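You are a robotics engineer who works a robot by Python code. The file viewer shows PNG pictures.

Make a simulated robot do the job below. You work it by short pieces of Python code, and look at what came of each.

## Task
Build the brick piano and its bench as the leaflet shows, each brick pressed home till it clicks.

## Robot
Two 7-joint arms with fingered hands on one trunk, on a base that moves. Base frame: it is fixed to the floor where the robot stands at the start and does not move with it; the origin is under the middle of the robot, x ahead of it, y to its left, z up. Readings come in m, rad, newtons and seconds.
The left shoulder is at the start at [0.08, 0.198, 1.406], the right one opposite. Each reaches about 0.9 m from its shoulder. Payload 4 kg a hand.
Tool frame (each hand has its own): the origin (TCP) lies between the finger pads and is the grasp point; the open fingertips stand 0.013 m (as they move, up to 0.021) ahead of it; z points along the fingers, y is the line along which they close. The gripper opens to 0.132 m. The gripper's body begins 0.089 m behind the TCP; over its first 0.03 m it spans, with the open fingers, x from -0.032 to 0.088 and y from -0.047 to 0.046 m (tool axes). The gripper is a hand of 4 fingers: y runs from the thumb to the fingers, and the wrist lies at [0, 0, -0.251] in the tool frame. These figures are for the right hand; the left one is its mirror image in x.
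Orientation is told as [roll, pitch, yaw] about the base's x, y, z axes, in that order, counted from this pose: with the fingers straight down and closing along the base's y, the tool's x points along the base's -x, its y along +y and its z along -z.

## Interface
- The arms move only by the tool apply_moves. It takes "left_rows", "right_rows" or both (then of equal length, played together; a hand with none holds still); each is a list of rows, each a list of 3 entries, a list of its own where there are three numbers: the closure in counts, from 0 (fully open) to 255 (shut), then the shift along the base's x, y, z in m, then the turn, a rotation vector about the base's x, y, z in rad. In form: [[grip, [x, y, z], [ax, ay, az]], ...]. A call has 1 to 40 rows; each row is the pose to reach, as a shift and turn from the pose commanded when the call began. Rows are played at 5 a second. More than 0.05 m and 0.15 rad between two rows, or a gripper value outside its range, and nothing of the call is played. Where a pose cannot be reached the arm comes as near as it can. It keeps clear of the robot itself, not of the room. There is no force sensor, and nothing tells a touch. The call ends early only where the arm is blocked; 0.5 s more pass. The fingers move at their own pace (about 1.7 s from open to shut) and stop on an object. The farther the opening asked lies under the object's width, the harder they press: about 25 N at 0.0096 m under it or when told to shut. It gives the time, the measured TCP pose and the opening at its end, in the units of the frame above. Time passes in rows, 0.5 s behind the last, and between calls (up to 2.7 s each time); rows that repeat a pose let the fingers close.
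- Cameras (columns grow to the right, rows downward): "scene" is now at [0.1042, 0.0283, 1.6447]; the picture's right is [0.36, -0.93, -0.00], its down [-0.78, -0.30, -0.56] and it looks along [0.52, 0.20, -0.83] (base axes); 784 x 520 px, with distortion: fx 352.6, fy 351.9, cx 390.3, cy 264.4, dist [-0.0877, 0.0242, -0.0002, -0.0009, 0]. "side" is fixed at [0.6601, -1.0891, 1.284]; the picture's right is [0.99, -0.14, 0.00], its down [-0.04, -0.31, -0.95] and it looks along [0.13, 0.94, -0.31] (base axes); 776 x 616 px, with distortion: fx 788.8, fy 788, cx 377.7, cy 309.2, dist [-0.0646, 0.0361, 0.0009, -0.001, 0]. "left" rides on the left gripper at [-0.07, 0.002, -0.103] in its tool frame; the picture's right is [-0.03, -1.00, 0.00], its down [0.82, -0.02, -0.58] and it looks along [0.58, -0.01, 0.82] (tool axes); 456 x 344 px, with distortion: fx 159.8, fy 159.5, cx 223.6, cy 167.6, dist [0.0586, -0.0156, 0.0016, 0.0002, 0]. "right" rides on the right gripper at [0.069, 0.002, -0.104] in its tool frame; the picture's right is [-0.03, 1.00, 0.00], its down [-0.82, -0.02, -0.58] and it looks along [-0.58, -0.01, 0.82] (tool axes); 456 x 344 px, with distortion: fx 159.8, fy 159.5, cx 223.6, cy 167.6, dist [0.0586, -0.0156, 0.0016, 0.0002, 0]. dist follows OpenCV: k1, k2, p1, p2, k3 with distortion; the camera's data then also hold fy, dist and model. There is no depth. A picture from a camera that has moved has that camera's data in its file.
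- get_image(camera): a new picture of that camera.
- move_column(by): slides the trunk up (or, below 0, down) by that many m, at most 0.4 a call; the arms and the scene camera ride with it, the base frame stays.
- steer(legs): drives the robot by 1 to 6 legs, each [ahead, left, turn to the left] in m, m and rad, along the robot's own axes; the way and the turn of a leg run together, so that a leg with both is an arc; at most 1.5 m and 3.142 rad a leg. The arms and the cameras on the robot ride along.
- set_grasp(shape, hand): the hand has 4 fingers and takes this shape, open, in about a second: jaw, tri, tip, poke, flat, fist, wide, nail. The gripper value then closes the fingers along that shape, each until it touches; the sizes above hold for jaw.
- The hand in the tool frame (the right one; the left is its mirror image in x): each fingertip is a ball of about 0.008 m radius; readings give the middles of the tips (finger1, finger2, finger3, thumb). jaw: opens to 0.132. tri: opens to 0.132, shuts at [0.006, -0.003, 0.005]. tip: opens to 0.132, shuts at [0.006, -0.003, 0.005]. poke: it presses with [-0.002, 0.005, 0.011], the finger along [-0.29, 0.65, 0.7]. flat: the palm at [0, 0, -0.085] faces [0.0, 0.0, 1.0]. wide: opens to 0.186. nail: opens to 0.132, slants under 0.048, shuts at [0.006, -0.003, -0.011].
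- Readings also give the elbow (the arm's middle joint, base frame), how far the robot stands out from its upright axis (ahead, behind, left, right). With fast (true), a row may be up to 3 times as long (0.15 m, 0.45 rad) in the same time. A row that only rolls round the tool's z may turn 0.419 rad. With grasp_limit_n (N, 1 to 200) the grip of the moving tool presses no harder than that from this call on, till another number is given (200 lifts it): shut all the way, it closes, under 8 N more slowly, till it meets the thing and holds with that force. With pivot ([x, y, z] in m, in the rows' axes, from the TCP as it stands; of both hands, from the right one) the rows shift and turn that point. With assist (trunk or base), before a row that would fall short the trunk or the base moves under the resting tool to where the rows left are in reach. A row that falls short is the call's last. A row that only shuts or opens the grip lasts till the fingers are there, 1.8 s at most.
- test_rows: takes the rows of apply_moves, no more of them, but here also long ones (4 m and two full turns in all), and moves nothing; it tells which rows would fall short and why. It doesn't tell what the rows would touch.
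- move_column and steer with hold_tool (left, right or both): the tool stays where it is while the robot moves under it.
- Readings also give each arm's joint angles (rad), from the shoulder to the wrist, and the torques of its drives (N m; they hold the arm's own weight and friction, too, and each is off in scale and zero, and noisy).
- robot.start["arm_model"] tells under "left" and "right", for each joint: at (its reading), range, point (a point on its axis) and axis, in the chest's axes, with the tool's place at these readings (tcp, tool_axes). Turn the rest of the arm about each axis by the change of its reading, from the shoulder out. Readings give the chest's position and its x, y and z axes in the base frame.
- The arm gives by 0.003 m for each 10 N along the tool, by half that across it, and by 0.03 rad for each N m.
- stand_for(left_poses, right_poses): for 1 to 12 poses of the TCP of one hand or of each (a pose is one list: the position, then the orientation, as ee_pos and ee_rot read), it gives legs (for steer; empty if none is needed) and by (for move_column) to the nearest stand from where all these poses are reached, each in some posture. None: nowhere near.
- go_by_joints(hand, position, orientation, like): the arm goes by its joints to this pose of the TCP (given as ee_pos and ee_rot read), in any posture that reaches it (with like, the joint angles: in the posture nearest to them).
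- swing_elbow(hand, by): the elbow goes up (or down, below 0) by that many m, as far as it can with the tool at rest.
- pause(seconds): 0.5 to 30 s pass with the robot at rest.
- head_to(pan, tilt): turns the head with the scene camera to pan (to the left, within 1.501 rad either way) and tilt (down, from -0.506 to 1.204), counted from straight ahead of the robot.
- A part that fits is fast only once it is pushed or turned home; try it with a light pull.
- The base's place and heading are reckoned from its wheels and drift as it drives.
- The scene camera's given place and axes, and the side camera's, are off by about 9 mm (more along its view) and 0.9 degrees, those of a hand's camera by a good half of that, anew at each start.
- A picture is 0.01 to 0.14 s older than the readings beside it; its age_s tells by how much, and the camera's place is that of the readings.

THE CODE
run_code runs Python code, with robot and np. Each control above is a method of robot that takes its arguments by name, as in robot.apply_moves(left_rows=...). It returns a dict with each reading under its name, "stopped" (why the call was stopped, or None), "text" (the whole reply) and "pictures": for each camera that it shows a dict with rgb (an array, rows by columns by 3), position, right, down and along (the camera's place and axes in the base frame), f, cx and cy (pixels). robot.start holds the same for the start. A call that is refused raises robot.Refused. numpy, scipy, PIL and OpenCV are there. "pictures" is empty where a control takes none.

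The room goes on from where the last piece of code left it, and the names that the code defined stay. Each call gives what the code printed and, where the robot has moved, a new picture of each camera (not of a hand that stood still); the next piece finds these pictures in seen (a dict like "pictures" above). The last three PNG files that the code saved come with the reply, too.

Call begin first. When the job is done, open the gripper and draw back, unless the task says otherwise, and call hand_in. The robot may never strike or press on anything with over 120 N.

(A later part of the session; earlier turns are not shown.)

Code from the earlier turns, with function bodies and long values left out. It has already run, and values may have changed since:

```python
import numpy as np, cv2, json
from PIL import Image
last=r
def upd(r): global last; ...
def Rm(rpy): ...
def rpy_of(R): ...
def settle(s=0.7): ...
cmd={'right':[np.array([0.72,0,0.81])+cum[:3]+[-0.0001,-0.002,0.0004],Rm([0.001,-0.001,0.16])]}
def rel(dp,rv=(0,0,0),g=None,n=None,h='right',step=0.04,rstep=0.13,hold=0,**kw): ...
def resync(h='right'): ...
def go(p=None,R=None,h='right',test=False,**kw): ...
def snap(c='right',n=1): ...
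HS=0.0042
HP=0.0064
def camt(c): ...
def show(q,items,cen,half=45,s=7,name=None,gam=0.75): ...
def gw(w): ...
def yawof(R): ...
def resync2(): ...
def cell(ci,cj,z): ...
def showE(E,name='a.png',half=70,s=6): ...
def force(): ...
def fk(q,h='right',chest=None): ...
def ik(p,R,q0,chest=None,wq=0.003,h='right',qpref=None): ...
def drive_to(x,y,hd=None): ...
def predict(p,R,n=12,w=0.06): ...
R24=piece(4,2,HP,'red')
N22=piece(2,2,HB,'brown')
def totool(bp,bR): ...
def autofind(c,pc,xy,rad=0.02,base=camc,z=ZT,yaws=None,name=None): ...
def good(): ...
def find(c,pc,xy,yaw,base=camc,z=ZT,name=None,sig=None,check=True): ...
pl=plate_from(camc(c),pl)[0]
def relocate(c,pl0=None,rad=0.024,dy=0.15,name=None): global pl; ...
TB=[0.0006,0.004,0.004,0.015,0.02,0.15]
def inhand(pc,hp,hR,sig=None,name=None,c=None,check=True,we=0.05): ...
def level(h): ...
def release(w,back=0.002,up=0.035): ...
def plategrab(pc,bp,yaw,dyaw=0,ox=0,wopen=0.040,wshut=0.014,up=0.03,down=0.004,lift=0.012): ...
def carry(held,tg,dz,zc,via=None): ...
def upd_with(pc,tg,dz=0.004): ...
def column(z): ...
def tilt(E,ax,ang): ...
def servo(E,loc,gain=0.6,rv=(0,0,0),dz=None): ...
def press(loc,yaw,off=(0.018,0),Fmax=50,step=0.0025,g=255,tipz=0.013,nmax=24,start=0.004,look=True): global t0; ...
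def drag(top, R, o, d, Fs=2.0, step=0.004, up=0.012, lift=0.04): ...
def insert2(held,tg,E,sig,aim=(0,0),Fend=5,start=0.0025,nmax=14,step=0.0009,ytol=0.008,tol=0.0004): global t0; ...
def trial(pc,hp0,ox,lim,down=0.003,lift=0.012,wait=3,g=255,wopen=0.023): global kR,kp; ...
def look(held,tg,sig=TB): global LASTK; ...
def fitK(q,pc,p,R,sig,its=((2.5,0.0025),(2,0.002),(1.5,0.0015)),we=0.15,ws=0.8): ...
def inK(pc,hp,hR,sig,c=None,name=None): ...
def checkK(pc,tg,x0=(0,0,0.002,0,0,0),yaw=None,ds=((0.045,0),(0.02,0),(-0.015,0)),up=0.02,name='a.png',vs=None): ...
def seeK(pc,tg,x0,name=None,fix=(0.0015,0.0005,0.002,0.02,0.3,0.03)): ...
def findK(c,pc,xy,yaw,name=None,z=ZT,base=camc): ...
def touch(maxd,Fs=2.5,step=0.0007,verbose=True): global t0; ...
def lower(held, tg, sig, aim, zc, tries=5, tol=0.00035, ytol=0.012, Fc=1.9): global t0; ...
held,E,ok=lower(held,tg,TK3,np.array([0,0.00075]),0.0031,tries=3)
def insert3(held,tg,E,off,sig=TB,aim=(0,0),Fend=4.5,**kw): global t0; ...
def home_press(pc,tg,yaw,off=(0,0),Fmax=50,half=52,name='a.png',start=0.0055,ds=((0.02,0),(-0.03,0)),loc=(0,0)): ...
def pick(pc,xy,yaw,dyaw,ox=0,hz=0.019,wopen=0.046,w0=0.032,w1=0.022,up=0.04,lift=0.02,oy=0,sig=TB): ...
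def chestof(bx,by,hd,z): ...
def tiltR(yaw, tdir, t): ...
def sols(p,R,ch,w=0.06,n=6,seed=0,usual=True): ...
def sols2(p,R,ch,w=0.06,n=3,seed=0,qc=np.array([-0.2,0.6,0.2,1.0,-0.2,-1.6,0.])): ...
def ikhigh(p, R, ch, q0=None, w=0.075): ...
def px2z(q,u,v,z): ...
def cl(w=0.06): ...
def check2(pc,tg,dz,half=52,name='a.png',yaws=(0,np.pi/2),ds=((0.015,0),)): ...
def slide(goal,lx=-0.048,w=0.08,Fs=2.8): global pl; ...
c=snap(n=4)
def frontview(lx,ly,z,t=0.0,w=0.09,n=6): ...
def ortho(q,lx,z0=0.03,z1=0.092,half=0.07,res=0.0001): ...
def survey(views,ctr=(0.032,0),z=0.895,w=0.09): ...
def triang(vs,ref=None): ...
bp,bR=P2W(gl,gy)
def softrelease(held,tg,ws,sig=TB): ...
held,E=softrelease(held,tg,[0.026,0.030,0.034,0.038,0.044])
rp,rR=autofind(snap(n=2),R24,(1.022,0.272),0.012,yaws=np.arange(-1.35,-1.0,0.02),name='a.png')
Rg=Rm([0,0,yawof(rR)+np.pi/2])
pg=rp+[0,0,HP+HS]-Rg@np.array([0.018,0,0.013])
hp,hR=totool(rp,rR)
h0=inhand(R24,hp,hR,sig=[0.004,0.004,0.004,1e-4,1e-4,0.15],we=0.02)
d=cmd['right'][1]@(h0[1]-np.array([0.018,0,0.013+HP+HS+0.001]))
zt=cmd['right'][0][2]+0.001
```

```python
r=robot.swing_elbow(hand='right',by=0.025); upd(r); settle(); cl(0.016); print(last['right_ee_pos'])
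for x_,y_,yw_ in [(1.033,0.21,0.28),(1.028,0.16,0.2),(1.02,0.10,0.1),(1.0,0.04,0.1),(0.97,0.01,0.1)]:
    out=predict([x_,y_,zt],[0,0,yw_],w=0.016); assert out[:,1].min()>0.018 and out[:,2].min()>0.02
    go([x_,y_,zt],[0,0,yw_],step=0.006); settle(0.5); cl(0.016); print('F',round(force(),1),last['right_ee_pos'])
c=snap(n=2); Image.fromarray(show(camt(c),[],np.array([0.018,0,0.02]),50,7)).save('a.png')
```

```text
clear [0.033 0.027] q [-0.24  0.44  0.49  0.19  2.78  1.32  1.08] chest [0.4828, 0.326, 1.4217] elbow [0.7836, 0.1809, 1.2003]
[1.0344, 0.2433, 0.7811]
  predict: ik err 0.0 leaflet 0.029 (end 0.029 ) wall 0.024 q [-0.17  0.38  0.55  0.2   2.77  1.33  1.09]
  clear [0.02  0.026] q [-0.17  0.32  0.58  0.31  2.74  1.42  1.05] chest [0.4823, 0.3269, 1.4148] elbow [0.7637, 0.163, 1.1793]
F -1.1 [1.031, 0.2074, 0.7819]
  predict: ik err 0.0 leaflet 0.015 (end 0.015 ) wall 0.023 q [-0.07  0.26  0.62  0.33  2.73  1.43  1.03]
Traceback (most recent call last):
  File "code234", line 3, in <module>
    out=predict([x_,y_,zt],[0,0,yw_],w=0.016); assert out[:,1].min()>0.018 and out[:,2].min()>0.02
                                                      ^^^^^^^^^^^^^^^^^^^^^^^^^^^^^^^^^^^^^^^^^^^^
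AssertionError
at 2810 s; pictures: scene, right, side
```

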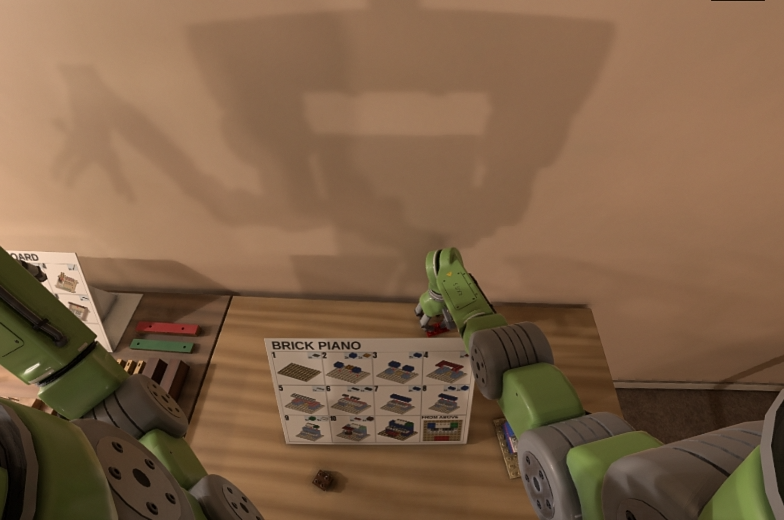

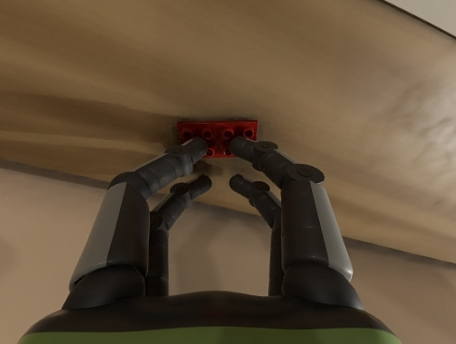

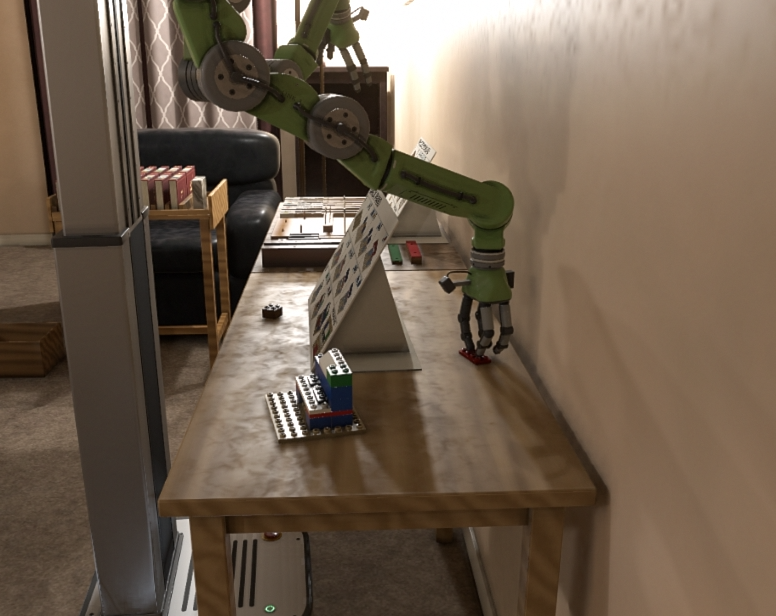

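```python
for i,(x_,y_,yw_) in enumerate([(1.03,0.17,0.2),(1.026,0.13,0.13),(1.02,0.09,0.1),(1.0,0.03,0.1),(0.97,0.01,0.1)]):
    if i<3: upd(robot.swing_elbow(hand='right',by=0.025)); settle()
    out=predict([x_,y_,zt],[0,0,yw_],w=0.016); assert out[:,1].min()>0.018 and out[:,2].min()>0.02
    go([x_,y_,zt],[0,0,yw_],step=0.007); settle(0.5); cl(0.016); print('F',round(force(),1),last['right_ee_pos'])
c=snap(n=2); Image.fromarray(show(camt(c),[],np.array([0.018,0,0.02]),50,7)).save('a.png')
```

```text
predict: ik err 0.0 leaflet 0.029 (end 0.029 ) wall 0.022 q [-0.09  0.33  0.61  0.18  2.77  1.32  1.09]
  clear [0.02  0.024] q [-0.09  0.28  0.62  0.28  2.74  1.41  1.06] chest [0.4826, 0.3268, 1.4179] elbow [0.7594, 0.1472, 1.1814]
F -0.4 [1.0279, 0.1679, 0.7824]
  predict: ik err 0.0 leaflet 0.031 (end 0.032 ) wall 0.022 q [-0.01  0.31  0.64  0.16  2.78  1.3   1.08]
  clear [0.025 0.023] q [0.   0.25 0.67 0.26 2.75 1.39 1.04] chest [0.4826, 0.3262, 1.4206] elbow [0.7582, 0.1253, 1.187]
F -1.0 [1.0236, 0.1286, 0.781]
  predict: ik err 0.0 leaflet 0.035 (end 0.045 ) wall 0.022 q [0.09 0.3  0.67 0.12 2.79 1.28 1.03]
  clear [0.038 0.024] q [0.09 0.23 0.67 0.29 2.74 1.41 0.98] chest [0.482, 0.325, 1.4211] elbow [0.7486, 0.1109, 1.183]
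F 3.7 [1.0192, 0.0889, 0.781]
  predict: ik err 0.0 leaflet 0.037 (end 0.064 ) wall 0.025 q [0.22 0.16 0.73 0.3  2.74 1.41 0.85]
  clear [0.067 0.039] q [0.22 0.16 0.73 0.31 2.74 1.43 0.84] chest [0.482, 0.3248, 1.4211] elbow [0.7324, 0.0841, 1.1787]
F 0.6 [0.9986, 0.0275, 0.781]
  predict: ik err 0.0 leaflet 0.065 (end 0.074 ) wall 0.041 q [0.28 0.01 0.84 0.37 2.73 1.45 0.78]
  clear [0.076 0.066] q [0.29 0.01 0.85 0.37 2.72 1.46 0.76] chest [0.4821, 0.3265, 1.4216] elbow [0.7068, 0.0846, 1.1691]
F 3.0 [0.9684, 0.0084, 0.7806]
at 2827 s; pictures: scene, right, side, a.png
```

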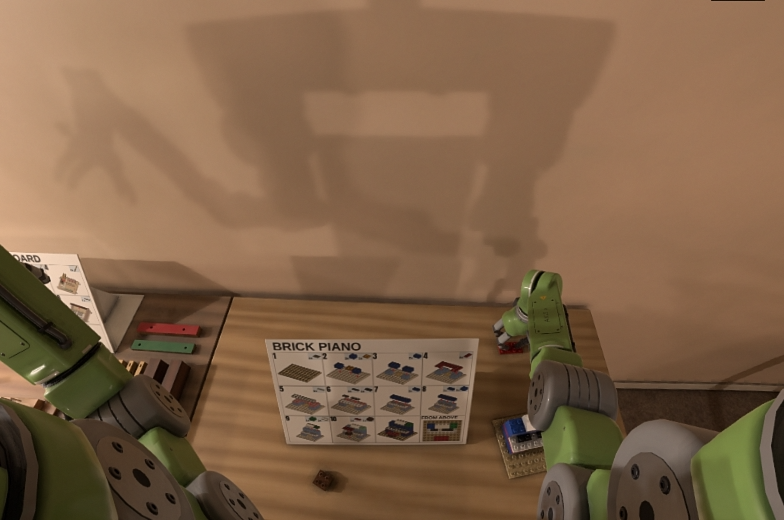

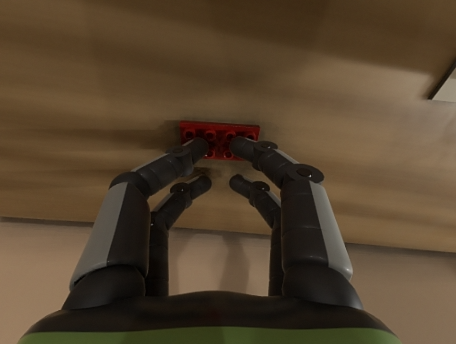

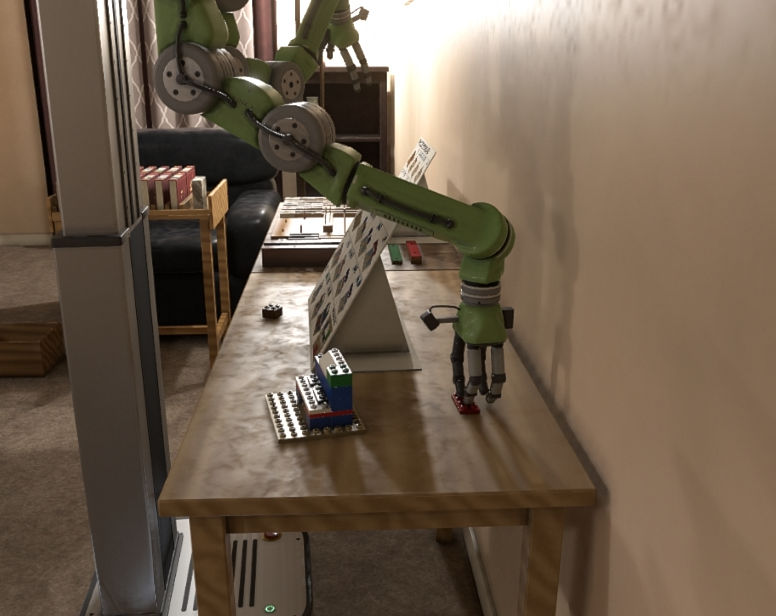

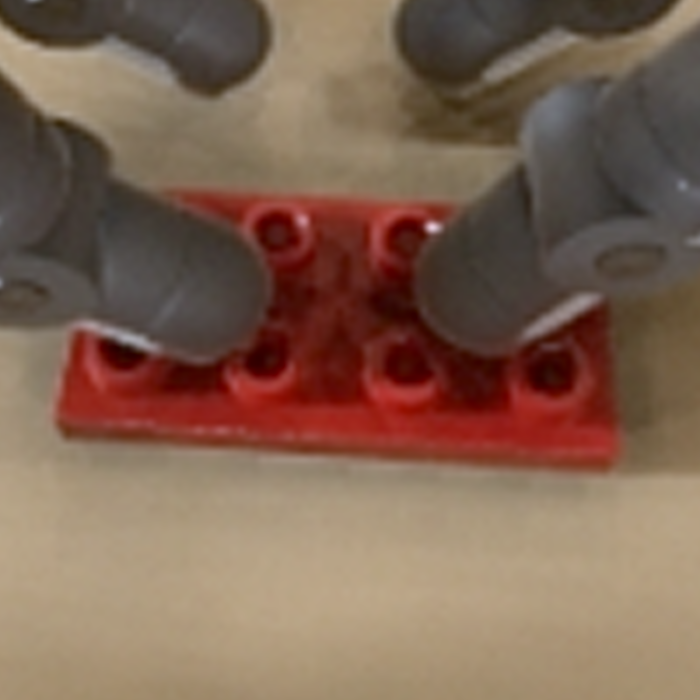

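```python
go([0.915,-0.015,zt],step=0.007); rel([0,0,0.04],step=0.01); go([0.90,-0.02,0.92],g=gw(0.05)); 
out=predict([0.80,0.0,0.93],[0,0,0.3],w=0.05); assert out[:,1].min()>0.03
go([0.80,0.0,0.93],[0,0,0.3]); drive_to(0.36,0.33,0); cl(); print(cmd['right'][0])
column(1.37); cl(); print(cmd['right'][0])
out=predict([0.65,0.2,0.88],[0,0,1.0],w=0.05); assert out[:,1].min()>0.03; go([0.65,0.2,0.88],[0,0,1.0])
out=predict([0.645,0.48,0.83],[0,0,1.03],w=0.05); assert out[:,1].min()>0.03; go([0.645,0.48,0.83],[0,0,1.03]); resync2(); cl()
bp,bR=autofind(snap(n=2),N22,(0.648,0.496),0.02,yaws=np.arange(0.3,1.87,0.025),name='b.png'); yg=yawof(bR)
```

```text
predict: ik err 0.0 leaflet 0.09 (end 0.092 ) wall 0.142 q [ 0.49 -1.07  1.6   1.03  2.54  1.89  0.18]
STOPPED stopped in row 2 (right hand): the arm was blocked (arm near the robot's body); the commanded pose is now the measured one
base [0.3607, 0.3271, 0.005] R [0.7727, -0.0157, 0.9224] L [0.7161, 0.9386, 1.2486]
  clear [0.112 0.263] q [ 0.42 -0.56  1.36  0.89  2.44  2.09  0.33] chest [0.3608, 0.3285, 1.4055] elbow [0.4888, 0.1105, 1.1738]
[ 0.7727 -0.0157  0.9224]
chest [0.362, 0.3291, 1.3736]
  clear [0.105 0.262] q [ 0.42 -0.56  1.35  0.89  2.44  2.08  0.33] chest [0.362, 0.3291, 1.3736] elbow [0.4917, 0.1069, 1.1396]
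[ 0.7717 -0.0167  0.8856]
  predict: ik err 0.0 leaflet 0.056 (end 0.077 ) wall 0.275 q [-0.32 -1.13  1.31  1.47  2.47  2.02  0.21]
STOPPED stopped in row 3 (right hand): the arm was blocked (arm near the robot's body); the commanded pose is now the measured one
  predict: ik err 0.0 leaflet 0.016 (end 0.061 ) wall 0.291 q [-1.04 -0.23  0.94  1.    2.42  2.1   0.87]
Traceback (most recent call last):
  File "code236", line 6, in <module>
    out=predict([0.645,0.48,0.83],[0,0,1.03],w=0.05); assert out[:,1].min()>0.03; go([0.645,0.48,0.83],[0,0,1.03]); resync2(); cl()
                                                             ^^^^^^^^^^^^^^^^^^^
AssertionError
at 2839 s; pictures: scene, right, left, side
```

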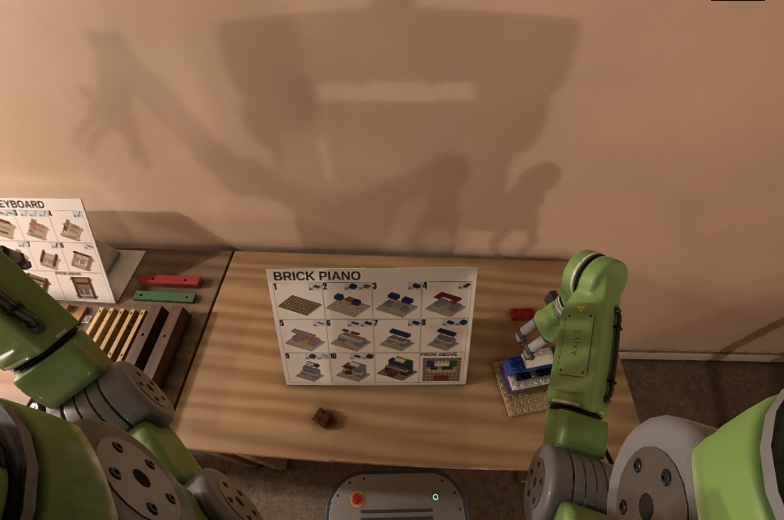

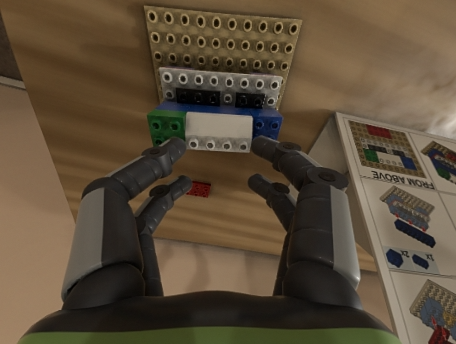

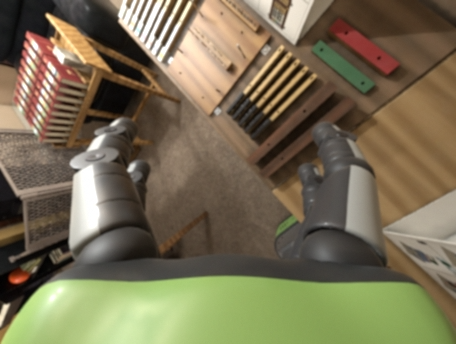

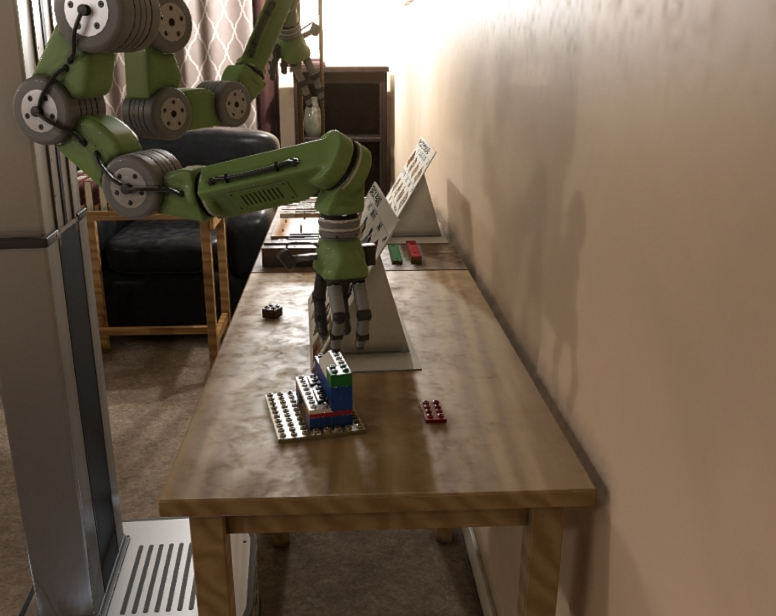

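```python
print(last['right_ee_pos'],cmd['right'][0]); cl()
go([0.77,0.0,0.91],step=0.02)
r=robot.swing_elbow(hand='right',by=-0.09); upd(r); settle(); resync(); cl(); print(r['stopped'],cmd['right'][0])
out=predict([0.67,0.08,0.90],[0,0,0.6],w=0.05); print(go([0.67,0.08,0.90],[0,0,0.6],test=True)[:200])
```

```text
[0.7604, 0.0092, 0.8864] [0.7604 0.0092 0.8864]
  clear [0.086 0.278] q [ 0.36 -0.62  1.29  1.14  2.32  2.27  0.16] chest [0.3629, 0.3279, 1.3454] elbow [0.4711, 0.1184, 1.0992]
  clear [0.098 0.27 ] q [ 0.38 -0.59  1.36  1.09  2.26  2.35  0.1 ] chest [0.361, 0.3282, 1.3462] elbow [0.4868, 0.1147, 1.1105]
None [ 0.7684 -0.0005  0.9097]
  predict: ik err 0.0 leaflet 0.091 (end 0.112 ) wall 0.277 q [ 0.21 -1.1   1.37  1.53  2.33  2.26 -0.06]
right hand would fall short: row 4 (row 4: the arm would meet the robot's body; short by 0.008 m and 0.017 rad; another posture of the arm reaches the last pose; with assist the robot looks for a plac
at 2842 s; pictures: scene, right, side
```

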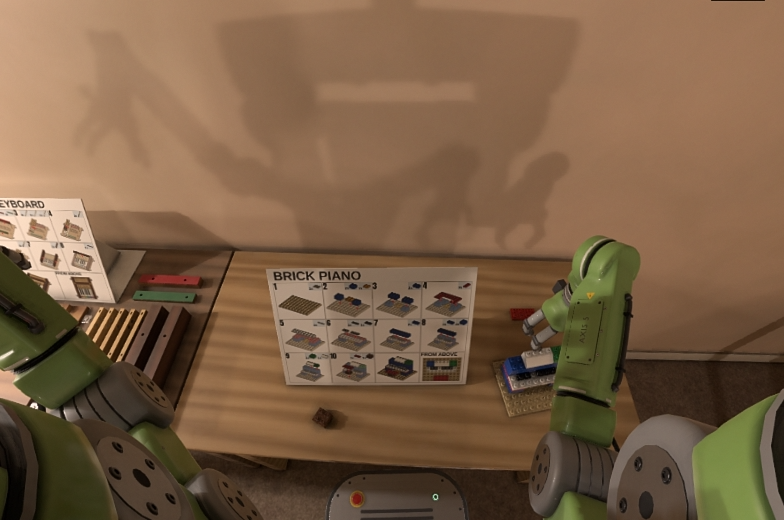

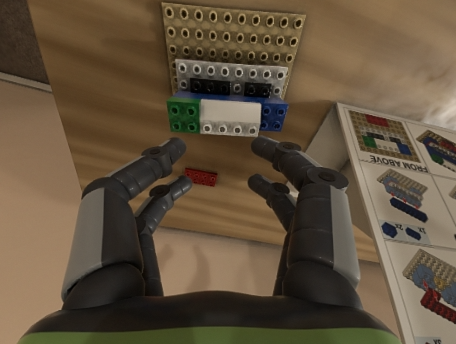

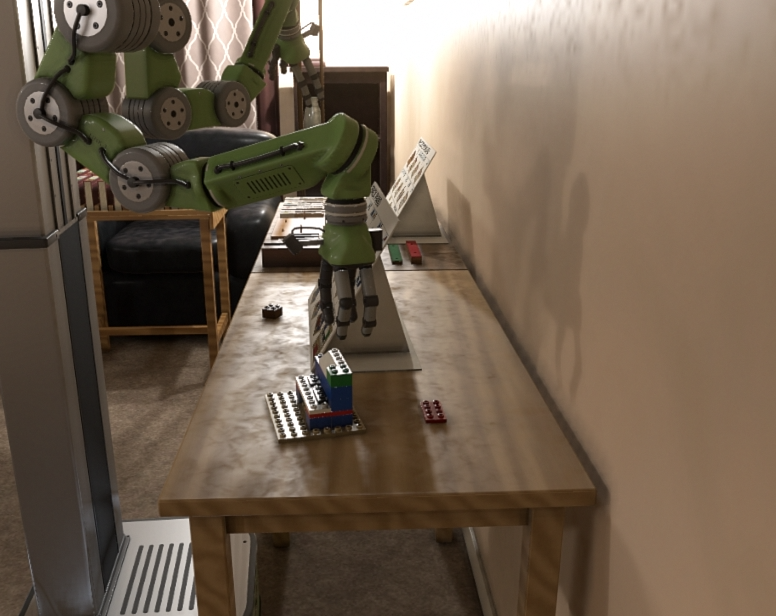

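```python
go([0.78,-0.03,0.93],step=0.02); p,R=cmd['right']; q0=np.array(last['right_joint angles'])
ql,e=ik(p,R,np.array([0.4,-0.2,0.75,1.6,2.1,2.6,0.0]),wq=0.002); print(np.round(ql,2),e)
dev=[fk(q0+(ql-q0)*s)[1]-p for s in np.linspace(0,1,7)]; print(np.round(dev,3))
r=robot.go_by_joints(hand='right',position=[float(v) for v in p],orientation=[float(v) for v in rpy_of(R)],like=[float(v) for v in ql]); upd(r); settle(); resync(); cl(); print(r['stopped'],cmd['right'][0])
```

```text
[ 0.44 -0.3   0.99  1.34  1.95  2.74 -0.27] 3.3612218824521426e-05
[[-0.002 -0.    -0.001]
 [-0.002 -0.001 -0.001]
 [-0.003 -0.001 -0.001]
 [-0.003 -0.001 -0.001]
 [-0.002 -0.001 -0.001]
 [-0.001 -0.001 -0.001]
 [ 0.     0.    -0.   ]]
  clear [0.125 0.255] q [ 0.44 -0.5   1.4   0.98  2.22  2.4  -0.  ] chest [0.3612, 0.3281, 1.3462] elbow [0.5049, 0.0991, 1.1237]
None [ 0.78   -0.0297  0.9301]
at 2845 s; pictures: scene, right, side
```

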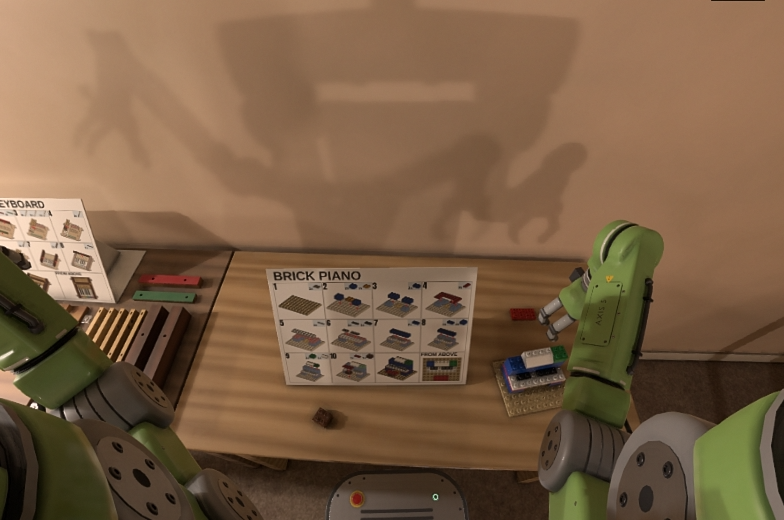

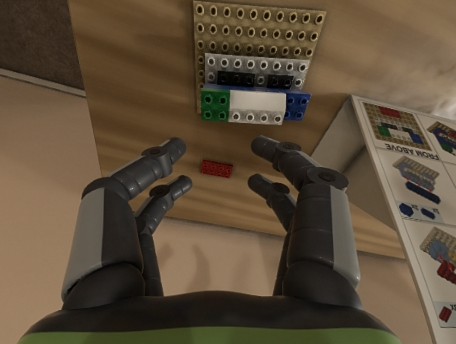

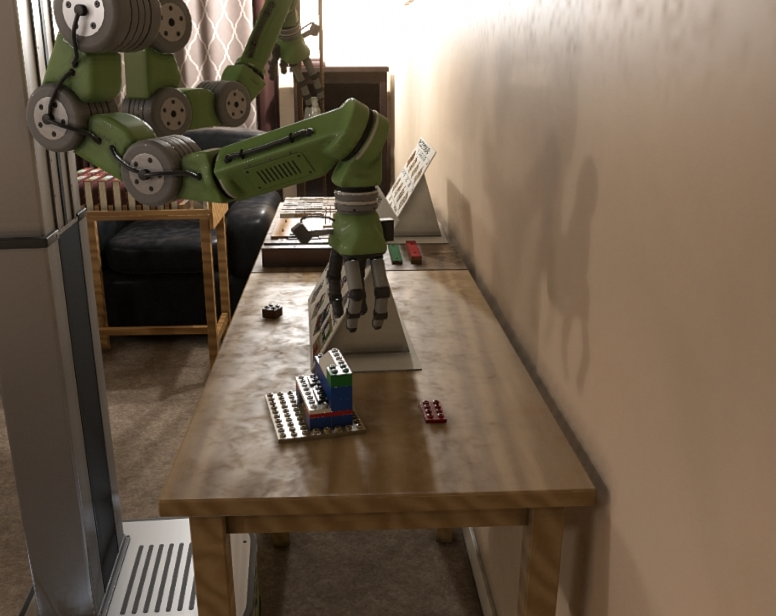

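```python
drive_to(0.29,0.33,0); p=np.array([0.67,0.03,0.915]); R=Rm([0,0,0.5]); q0=np.array(last['right_joint angles'])
ql,e=ik(p,R,np.array([0.3,-0.4,0.75,1.7,2.1,2.6,0.0]),wq=0.002); print(np.round(ql,2),e)
print(np.round([fk(q0+(ql-q0)*s)[1] for s in np.linspace(0,1,5)],3))
r=robot.go_by_joints(hand='right',position=[float(v) for v in p],orientation=[float(v) for v in rpy_of(R)],like=[float(v) for v in ql]); upd(r); settle(); resync(); cl(); print(r['stopped'],cmd['right'][0])
out=predict([0.645,0.48,0.84],[0,0,1.03],w=0.05); print(go([0.645,0.48,0.84],[0,0,1.03],test=True)[:200])
```

```text
base [0.2904, 0.3303, -0.002] R [0.7081, -0.0257, 0.9302] L [0.6433, 0.9418, 1.2131]
[ 0.33 -0.52  1.01  1.52  2.    2.69 -0.4 ] 3.368655145046997e-05
[[ 0.707 -0.028  0.931]
 [ 0.7   -0.014  0.926]
 [ 0.691  0.     0.921]
 [ 0.681  0.015  0.917]
 [ 0.67   0.03   0.915]]
STOPPED stopped (right hand): the arm was blocked (arm near the robot's body); the commanded pose is now the measured one
  clear [0.138 0.357] q [ 0.35 -0.7   1.43  1.13  2.25  2.36 -0.11] chest [0.2895, 0.3318, 1.3473] elbow [0.3979, 0.1252, 1.1185]
stopped (right hand): the arm was blocked (arm near the robot's body); the commanded pose is now the measured one [0.6828 0.0174 0.9163]
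  predict: ik err 0.0 leaflet 0.066 (end 0.066 ) wall 0.36 q [-0.9  -0.07  0.88  0.87  2.43  2.08  0.73]
every row is in reach
right fingertips at the last pose, as now bent (base frame): [[0.606, 0.481, 0.836], [0.624, 0.512, 0.836], [0.681, 0.478, 0.836], [0.662, 0.446, 0.836]]
at 2850 s; pictures: scene, right, left, side
```

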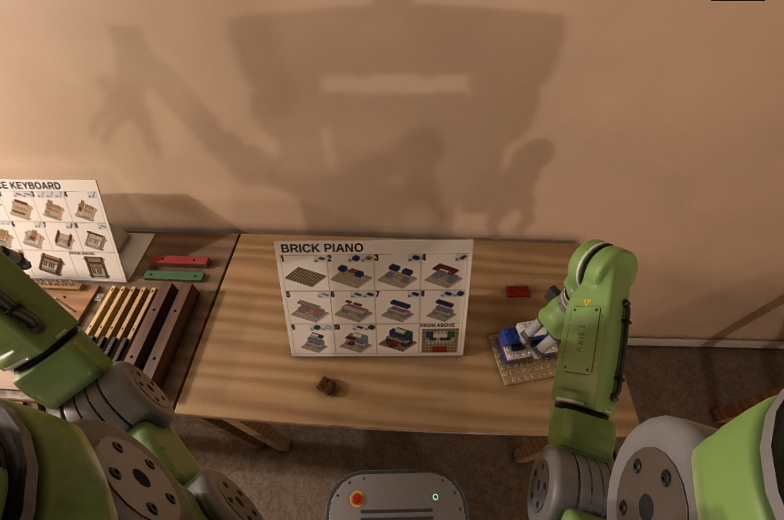

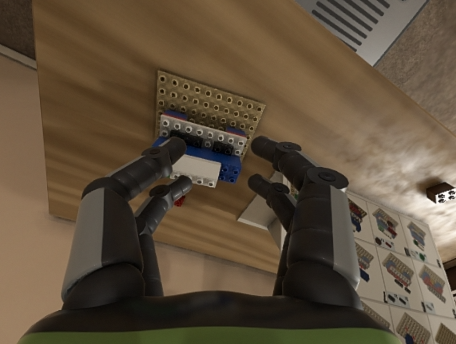

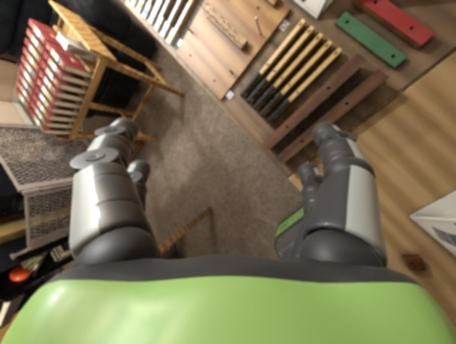

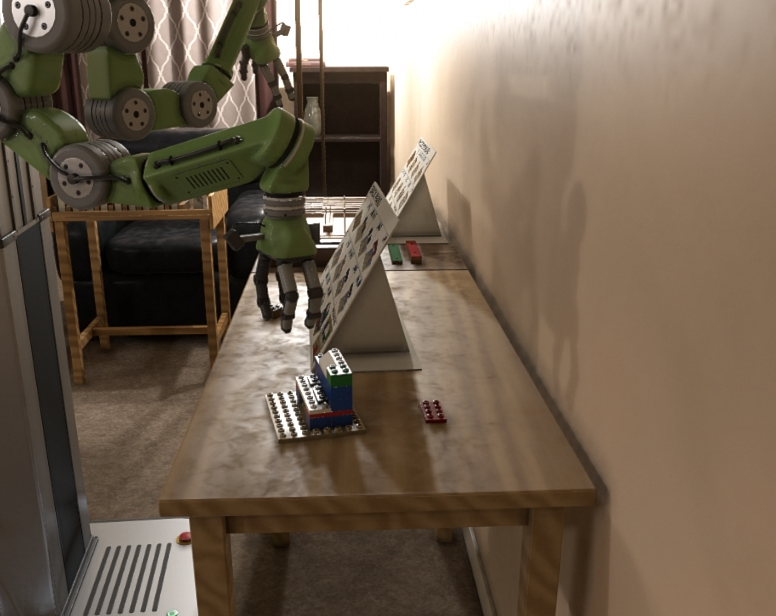

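```python
for p,yw_ in [([0.705,0.06,0.915],0.5),([0.695,0.14,0.915],0.5),([0.665,0.28,0.88],0.8),([0.645,0.48,0.83],1.03)]:
    out=predict(p,[0,0,yw_],w=0.05); assert out[:,1].min()>0.03
    r=go(p,[0,0,yw_],step=0.025); assert not r['stopped']
resync2(); cl()
bp,bR=autofind(snap(n=2),N22,(0.648,0.496),0.02,yaws=np.arange(0.3,1.87,0.025),name='b.png'); yg=yawof(bR)
```

```text
predict: ik err 0.0 leaflet 0.096 (end 0.096 ) wall 0.335 q [ 0.22 -0.63  1.39  1.1   2.26  2.36 -0.03]
  predict: ik err 0.0 leaflet 0.069 (end 0.069 ) wall 0.337 q [-0.02 -0.69  1.36  1.21  2.24  2.4   0.18]
  predict: ik err 0.0 leaflet 0.062 (end 0.067 ) wall 0.355 q [-0.46 -0.62  1.2   1.24  2.3   2.3   0.39]
  predict: ik err 0.0 leaflet 0.061 (end 0.061 ) wall 0.391 q [-0.9  -0.05  0.82  0.91  2.44  2.07  0.74]
resync [-2.3  0.4  1.2] [-1.7  1.  -4. ]
  clear [0.061 0.425] q [-0.9  -0.05  0.8   0.94  2.43  2.09  0.73] chest [0.291, 0.3339, 1.3469] elbow [0.4486, 0.2354, 1.0808]
  auto score 0.45
  found [0.6469 0.4904 0.76  ] 1.0462 studs 4/4 rms 0.08
at 2856 s; pictures: scene, right, side, b.png
```

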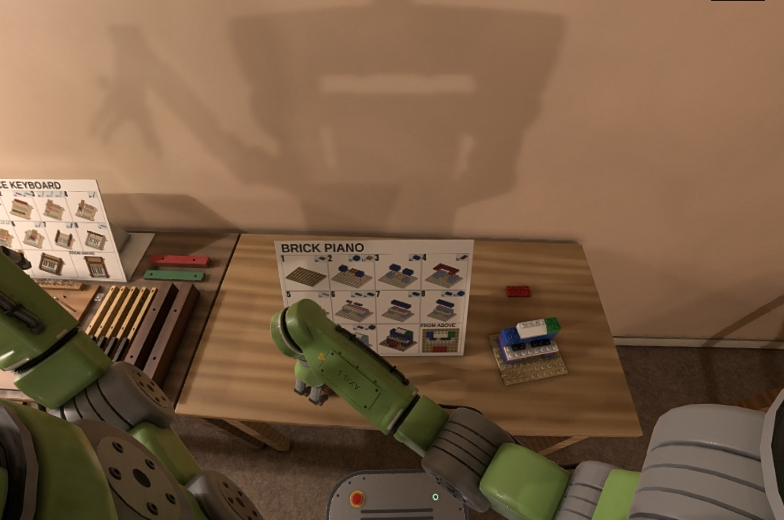

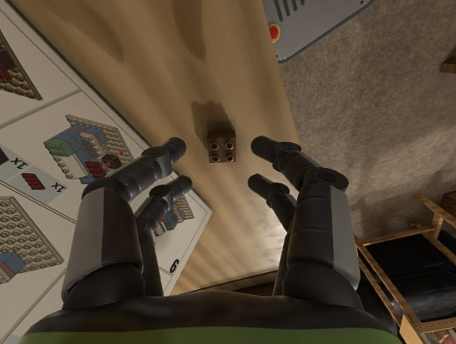

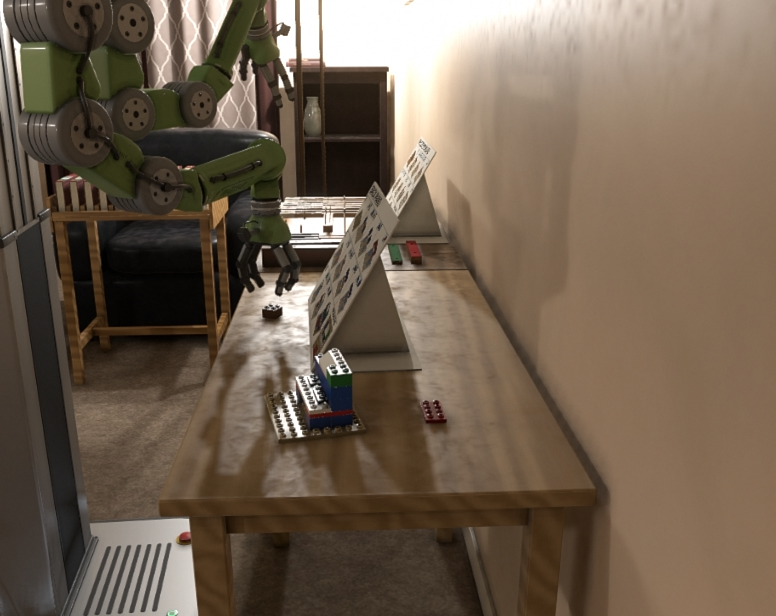

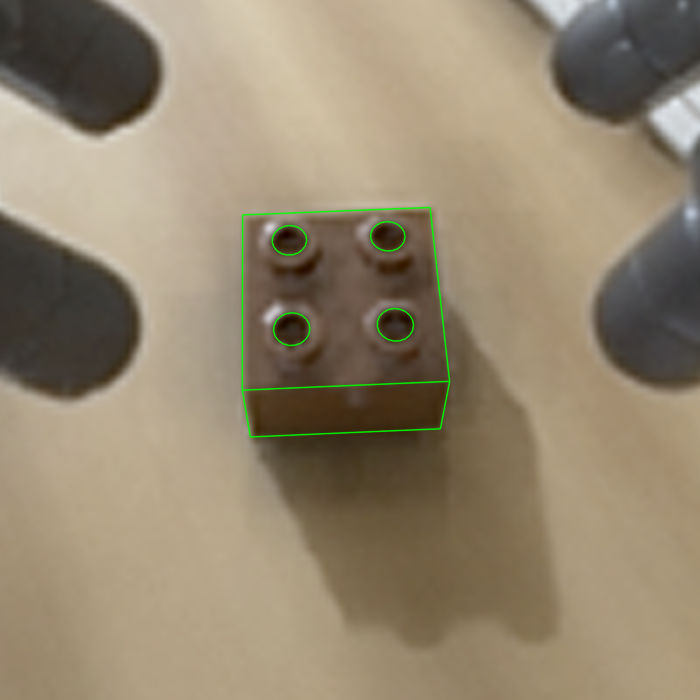

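```python
held=pick(N22,bp[:2],yg,0,ox=-0.018,hz=0.02,wopen=0.044,w0=0.032,w1=0.022)
r=go([0.645,0.44,0.84]); r=go([0.665,0.28,0.875],[0,0,0.3],step=0.025); assert not r['stopped']; cl(0.03)
drive_to(0.275,0.125,0)
r=go([0.68,0.0,0.885],[0,0,pl[3]],step=0.02); assert not r['stopped']; resync2(); cl(0.03)
held=inhand(*level(held)); relocate(snap(n=2),name='b.png'); print(pl)
```

```text
resync [ 0.8 -1.1 -1. ] [-0.4  1.4 -2.2]
  found [0.6471 0.4895 0.76  ] 1.0475 studs 4/4 rms 0.08
  found [0.6467 0.4894 0.76  ] 1.0415 studs 4/4 rms 0.03
  inhand [-18.01   0.06  19.81] [-0.  -0.   0.5] w 0.042 studs 4/4 rms 0.04 t 2861.0
  inhand [-18.24  -0.41  20.04] [-1.3 -4.1 -3. ] w 0.022 studs 4/4 rms 0.04 t 2865.8
  clear [0.078 0.401] q [-0.46 -0.53  1.01  1.38  2.27  2.35  0.85] chest [0.2899, 0.3331, 1.3521] elbow [0.3912, 0.1461, 1.0726]
base [0.2727, 0.1289, 0.003] R [0.6494, 0.0738, 0.8757] L [0.629, 0.7365, 1.2123]
resync [-0.2  1.2 -0.3] [-3.8 -1.5  3.3]
  clear [0.136 0.357] q [-0.22 -0.52  1.05  1.35  2.24  2.39  0.75] chest [0.2752, 0.1266, 1.3519] elbow [0.3835, -0.064, 1.0793]
  inhand [-18.64  -0.35  20.04] [-0.  -0.   7.3] w 0.0215 studs 4/4 rms 0.10 t 2879.7
  relocate score 0.212 [0.7134 0.0004 0.7708 0.1387]
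  plate shift [-0.1  0.2  0.5] -1.1 36 0.12
[0.7133 0.0006 0.7708 0.1376]
at 2880 s; pictures: scene, right, left, side, a.png, b.png
```

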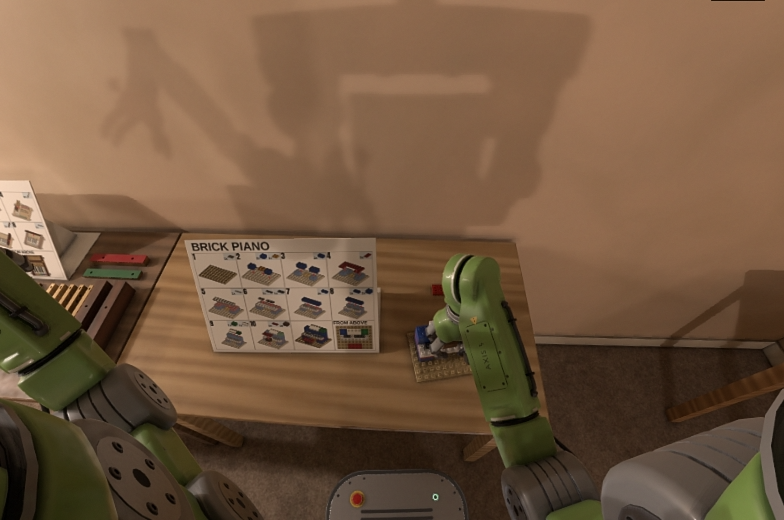

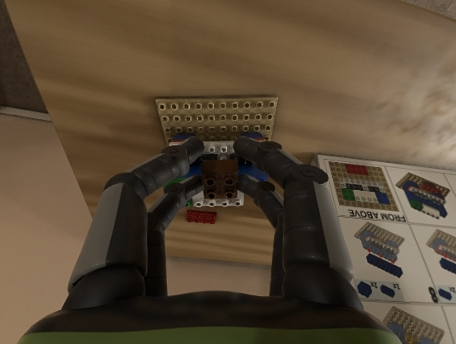

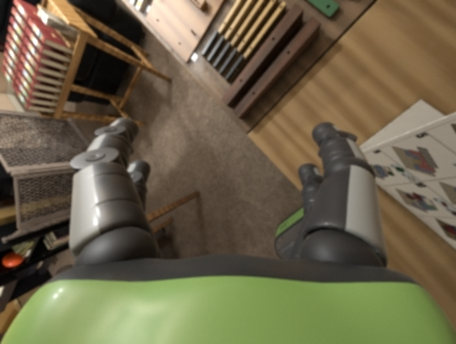

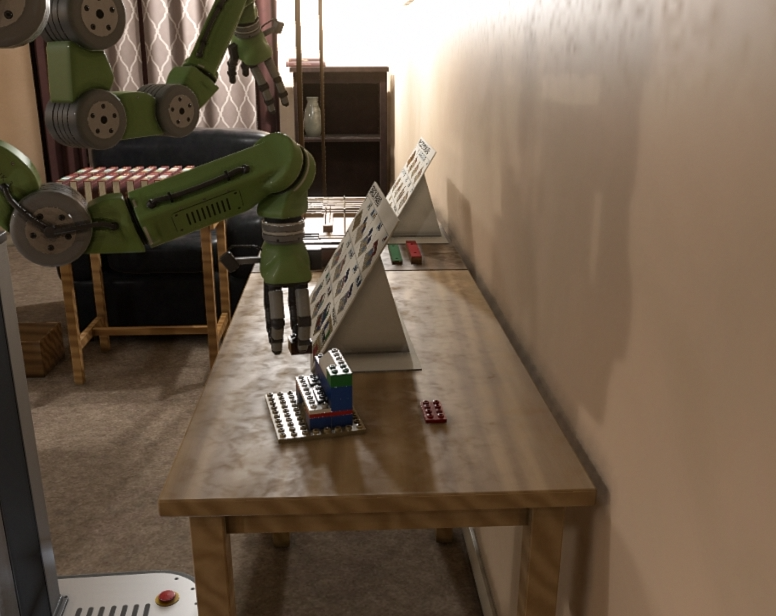

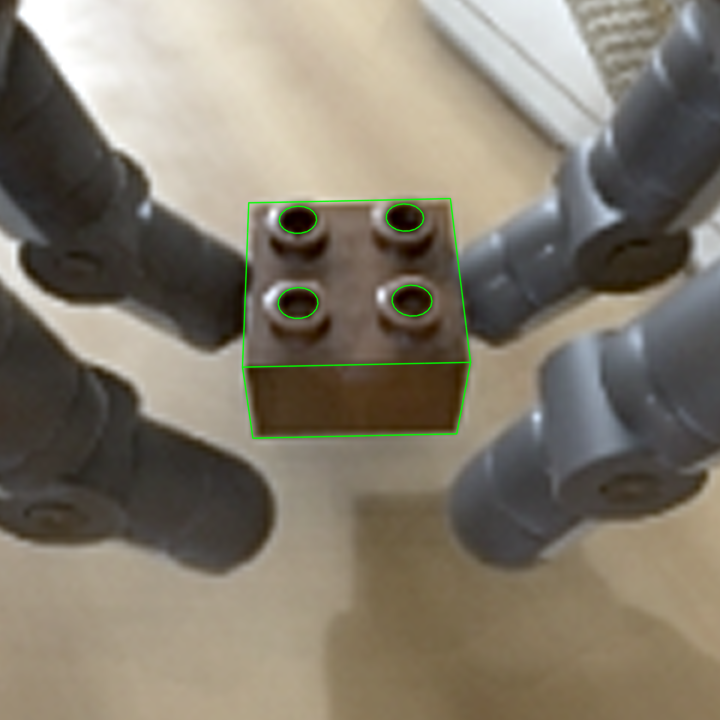

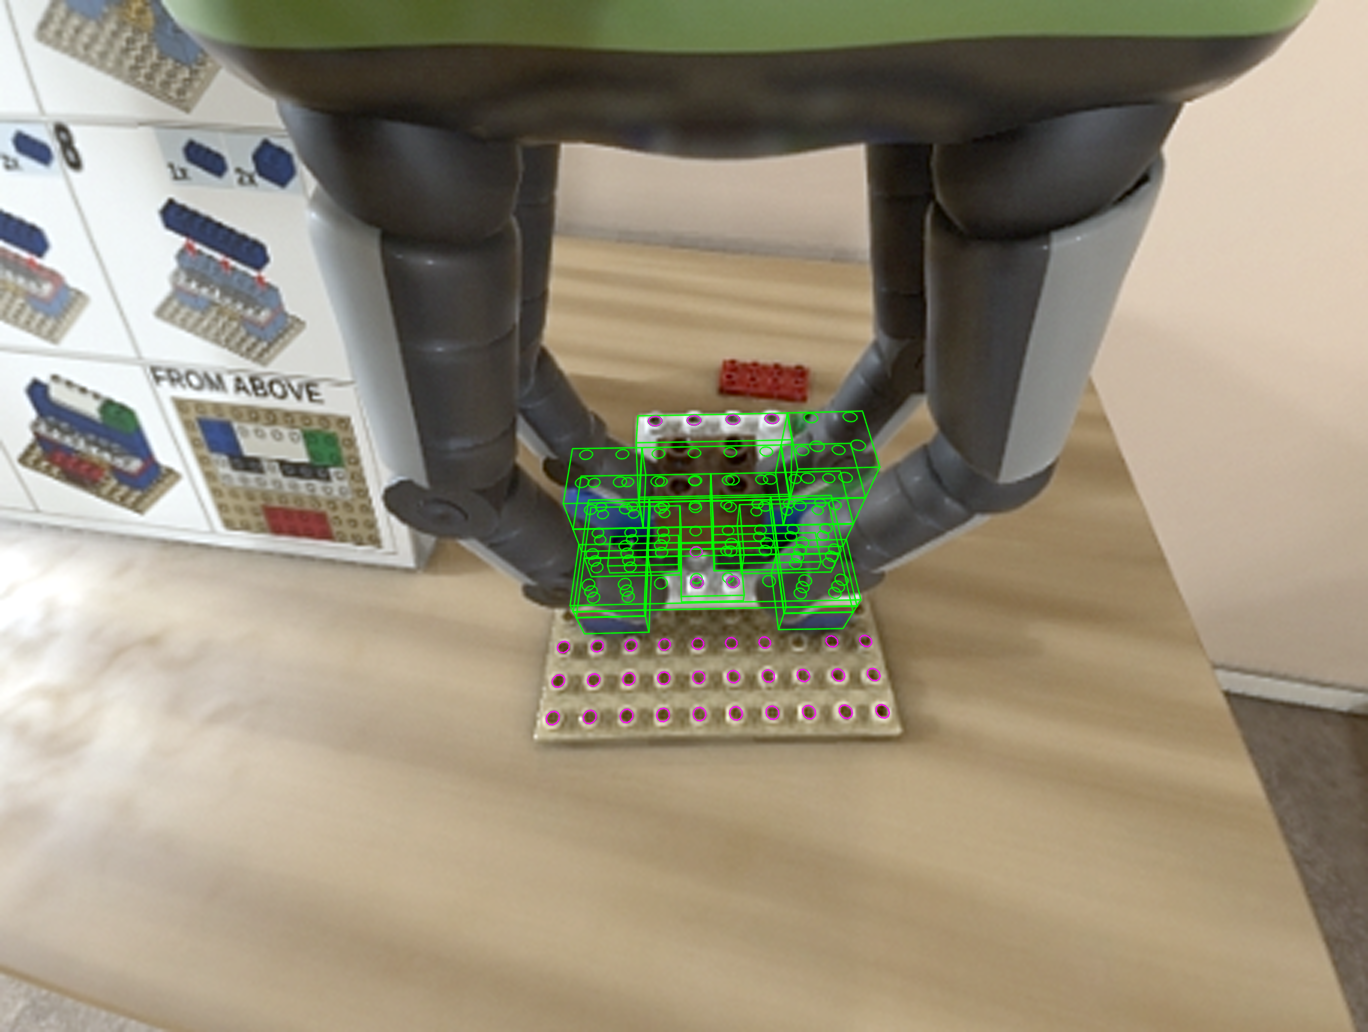

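```python
tg=(cell(4.5,0.5,0),0.0); print(tg)
carry(level(held),tg,0.014,0.885); cl(0.03)
held,E=look(held,tg); showE(E,'b.png')
assert np.abs(E['e'][:2]).max()<0.003
held,E=insert2(held,tg,E,TB,Fend=3.0)
held,E=softrelease(held,tg,[0.026,0.030,0.034,0.042]); showE(E,'a.png')
```

```text
(array([-0.048, -0.   ,  0.   ]), 0.0)
  clear [0.137 0.388] q [-0.21 -0.53  0.78  1.43  2.44  2.07  0.95] chest [0.2751, 0.1266, 1.3519] elbow [0.3433, -0.0736, 1.0522]
  e [-1.46 -0.38 14.56] r [-1.  2.  1.] hp [-18.   -0.4  19.5] studs 4/4 rms 0.05 | n 6 0.08 t-c [-0.8 -0.5  0. ]
Traceback (most recent call last):
  File "code242", line 3, in <module>
    held,E=look(held,tg); showE(E,'b.png')
           ~~~~^^^^^^^^^
  File "code136", line 3, in look
    if held[0]['col']!='black': return _look0(held,tg,sig)
                                       ~~~~~~^^^^^^^^^^^^^
  File "code103", line 15, in look
    if len(q['X'])<10 or q['rms']>0.4: showE(E,'bad.png'); raise RuntimeError('baseplate fit poor')
                                                           ^^^^^^^^^^^^^^^^^^^^^^^^^^^^^^^^^^^^^^^^
RuntimeError: baseplate fit poor
at 2883 s; pictures: scene, right, side, bad.png
```

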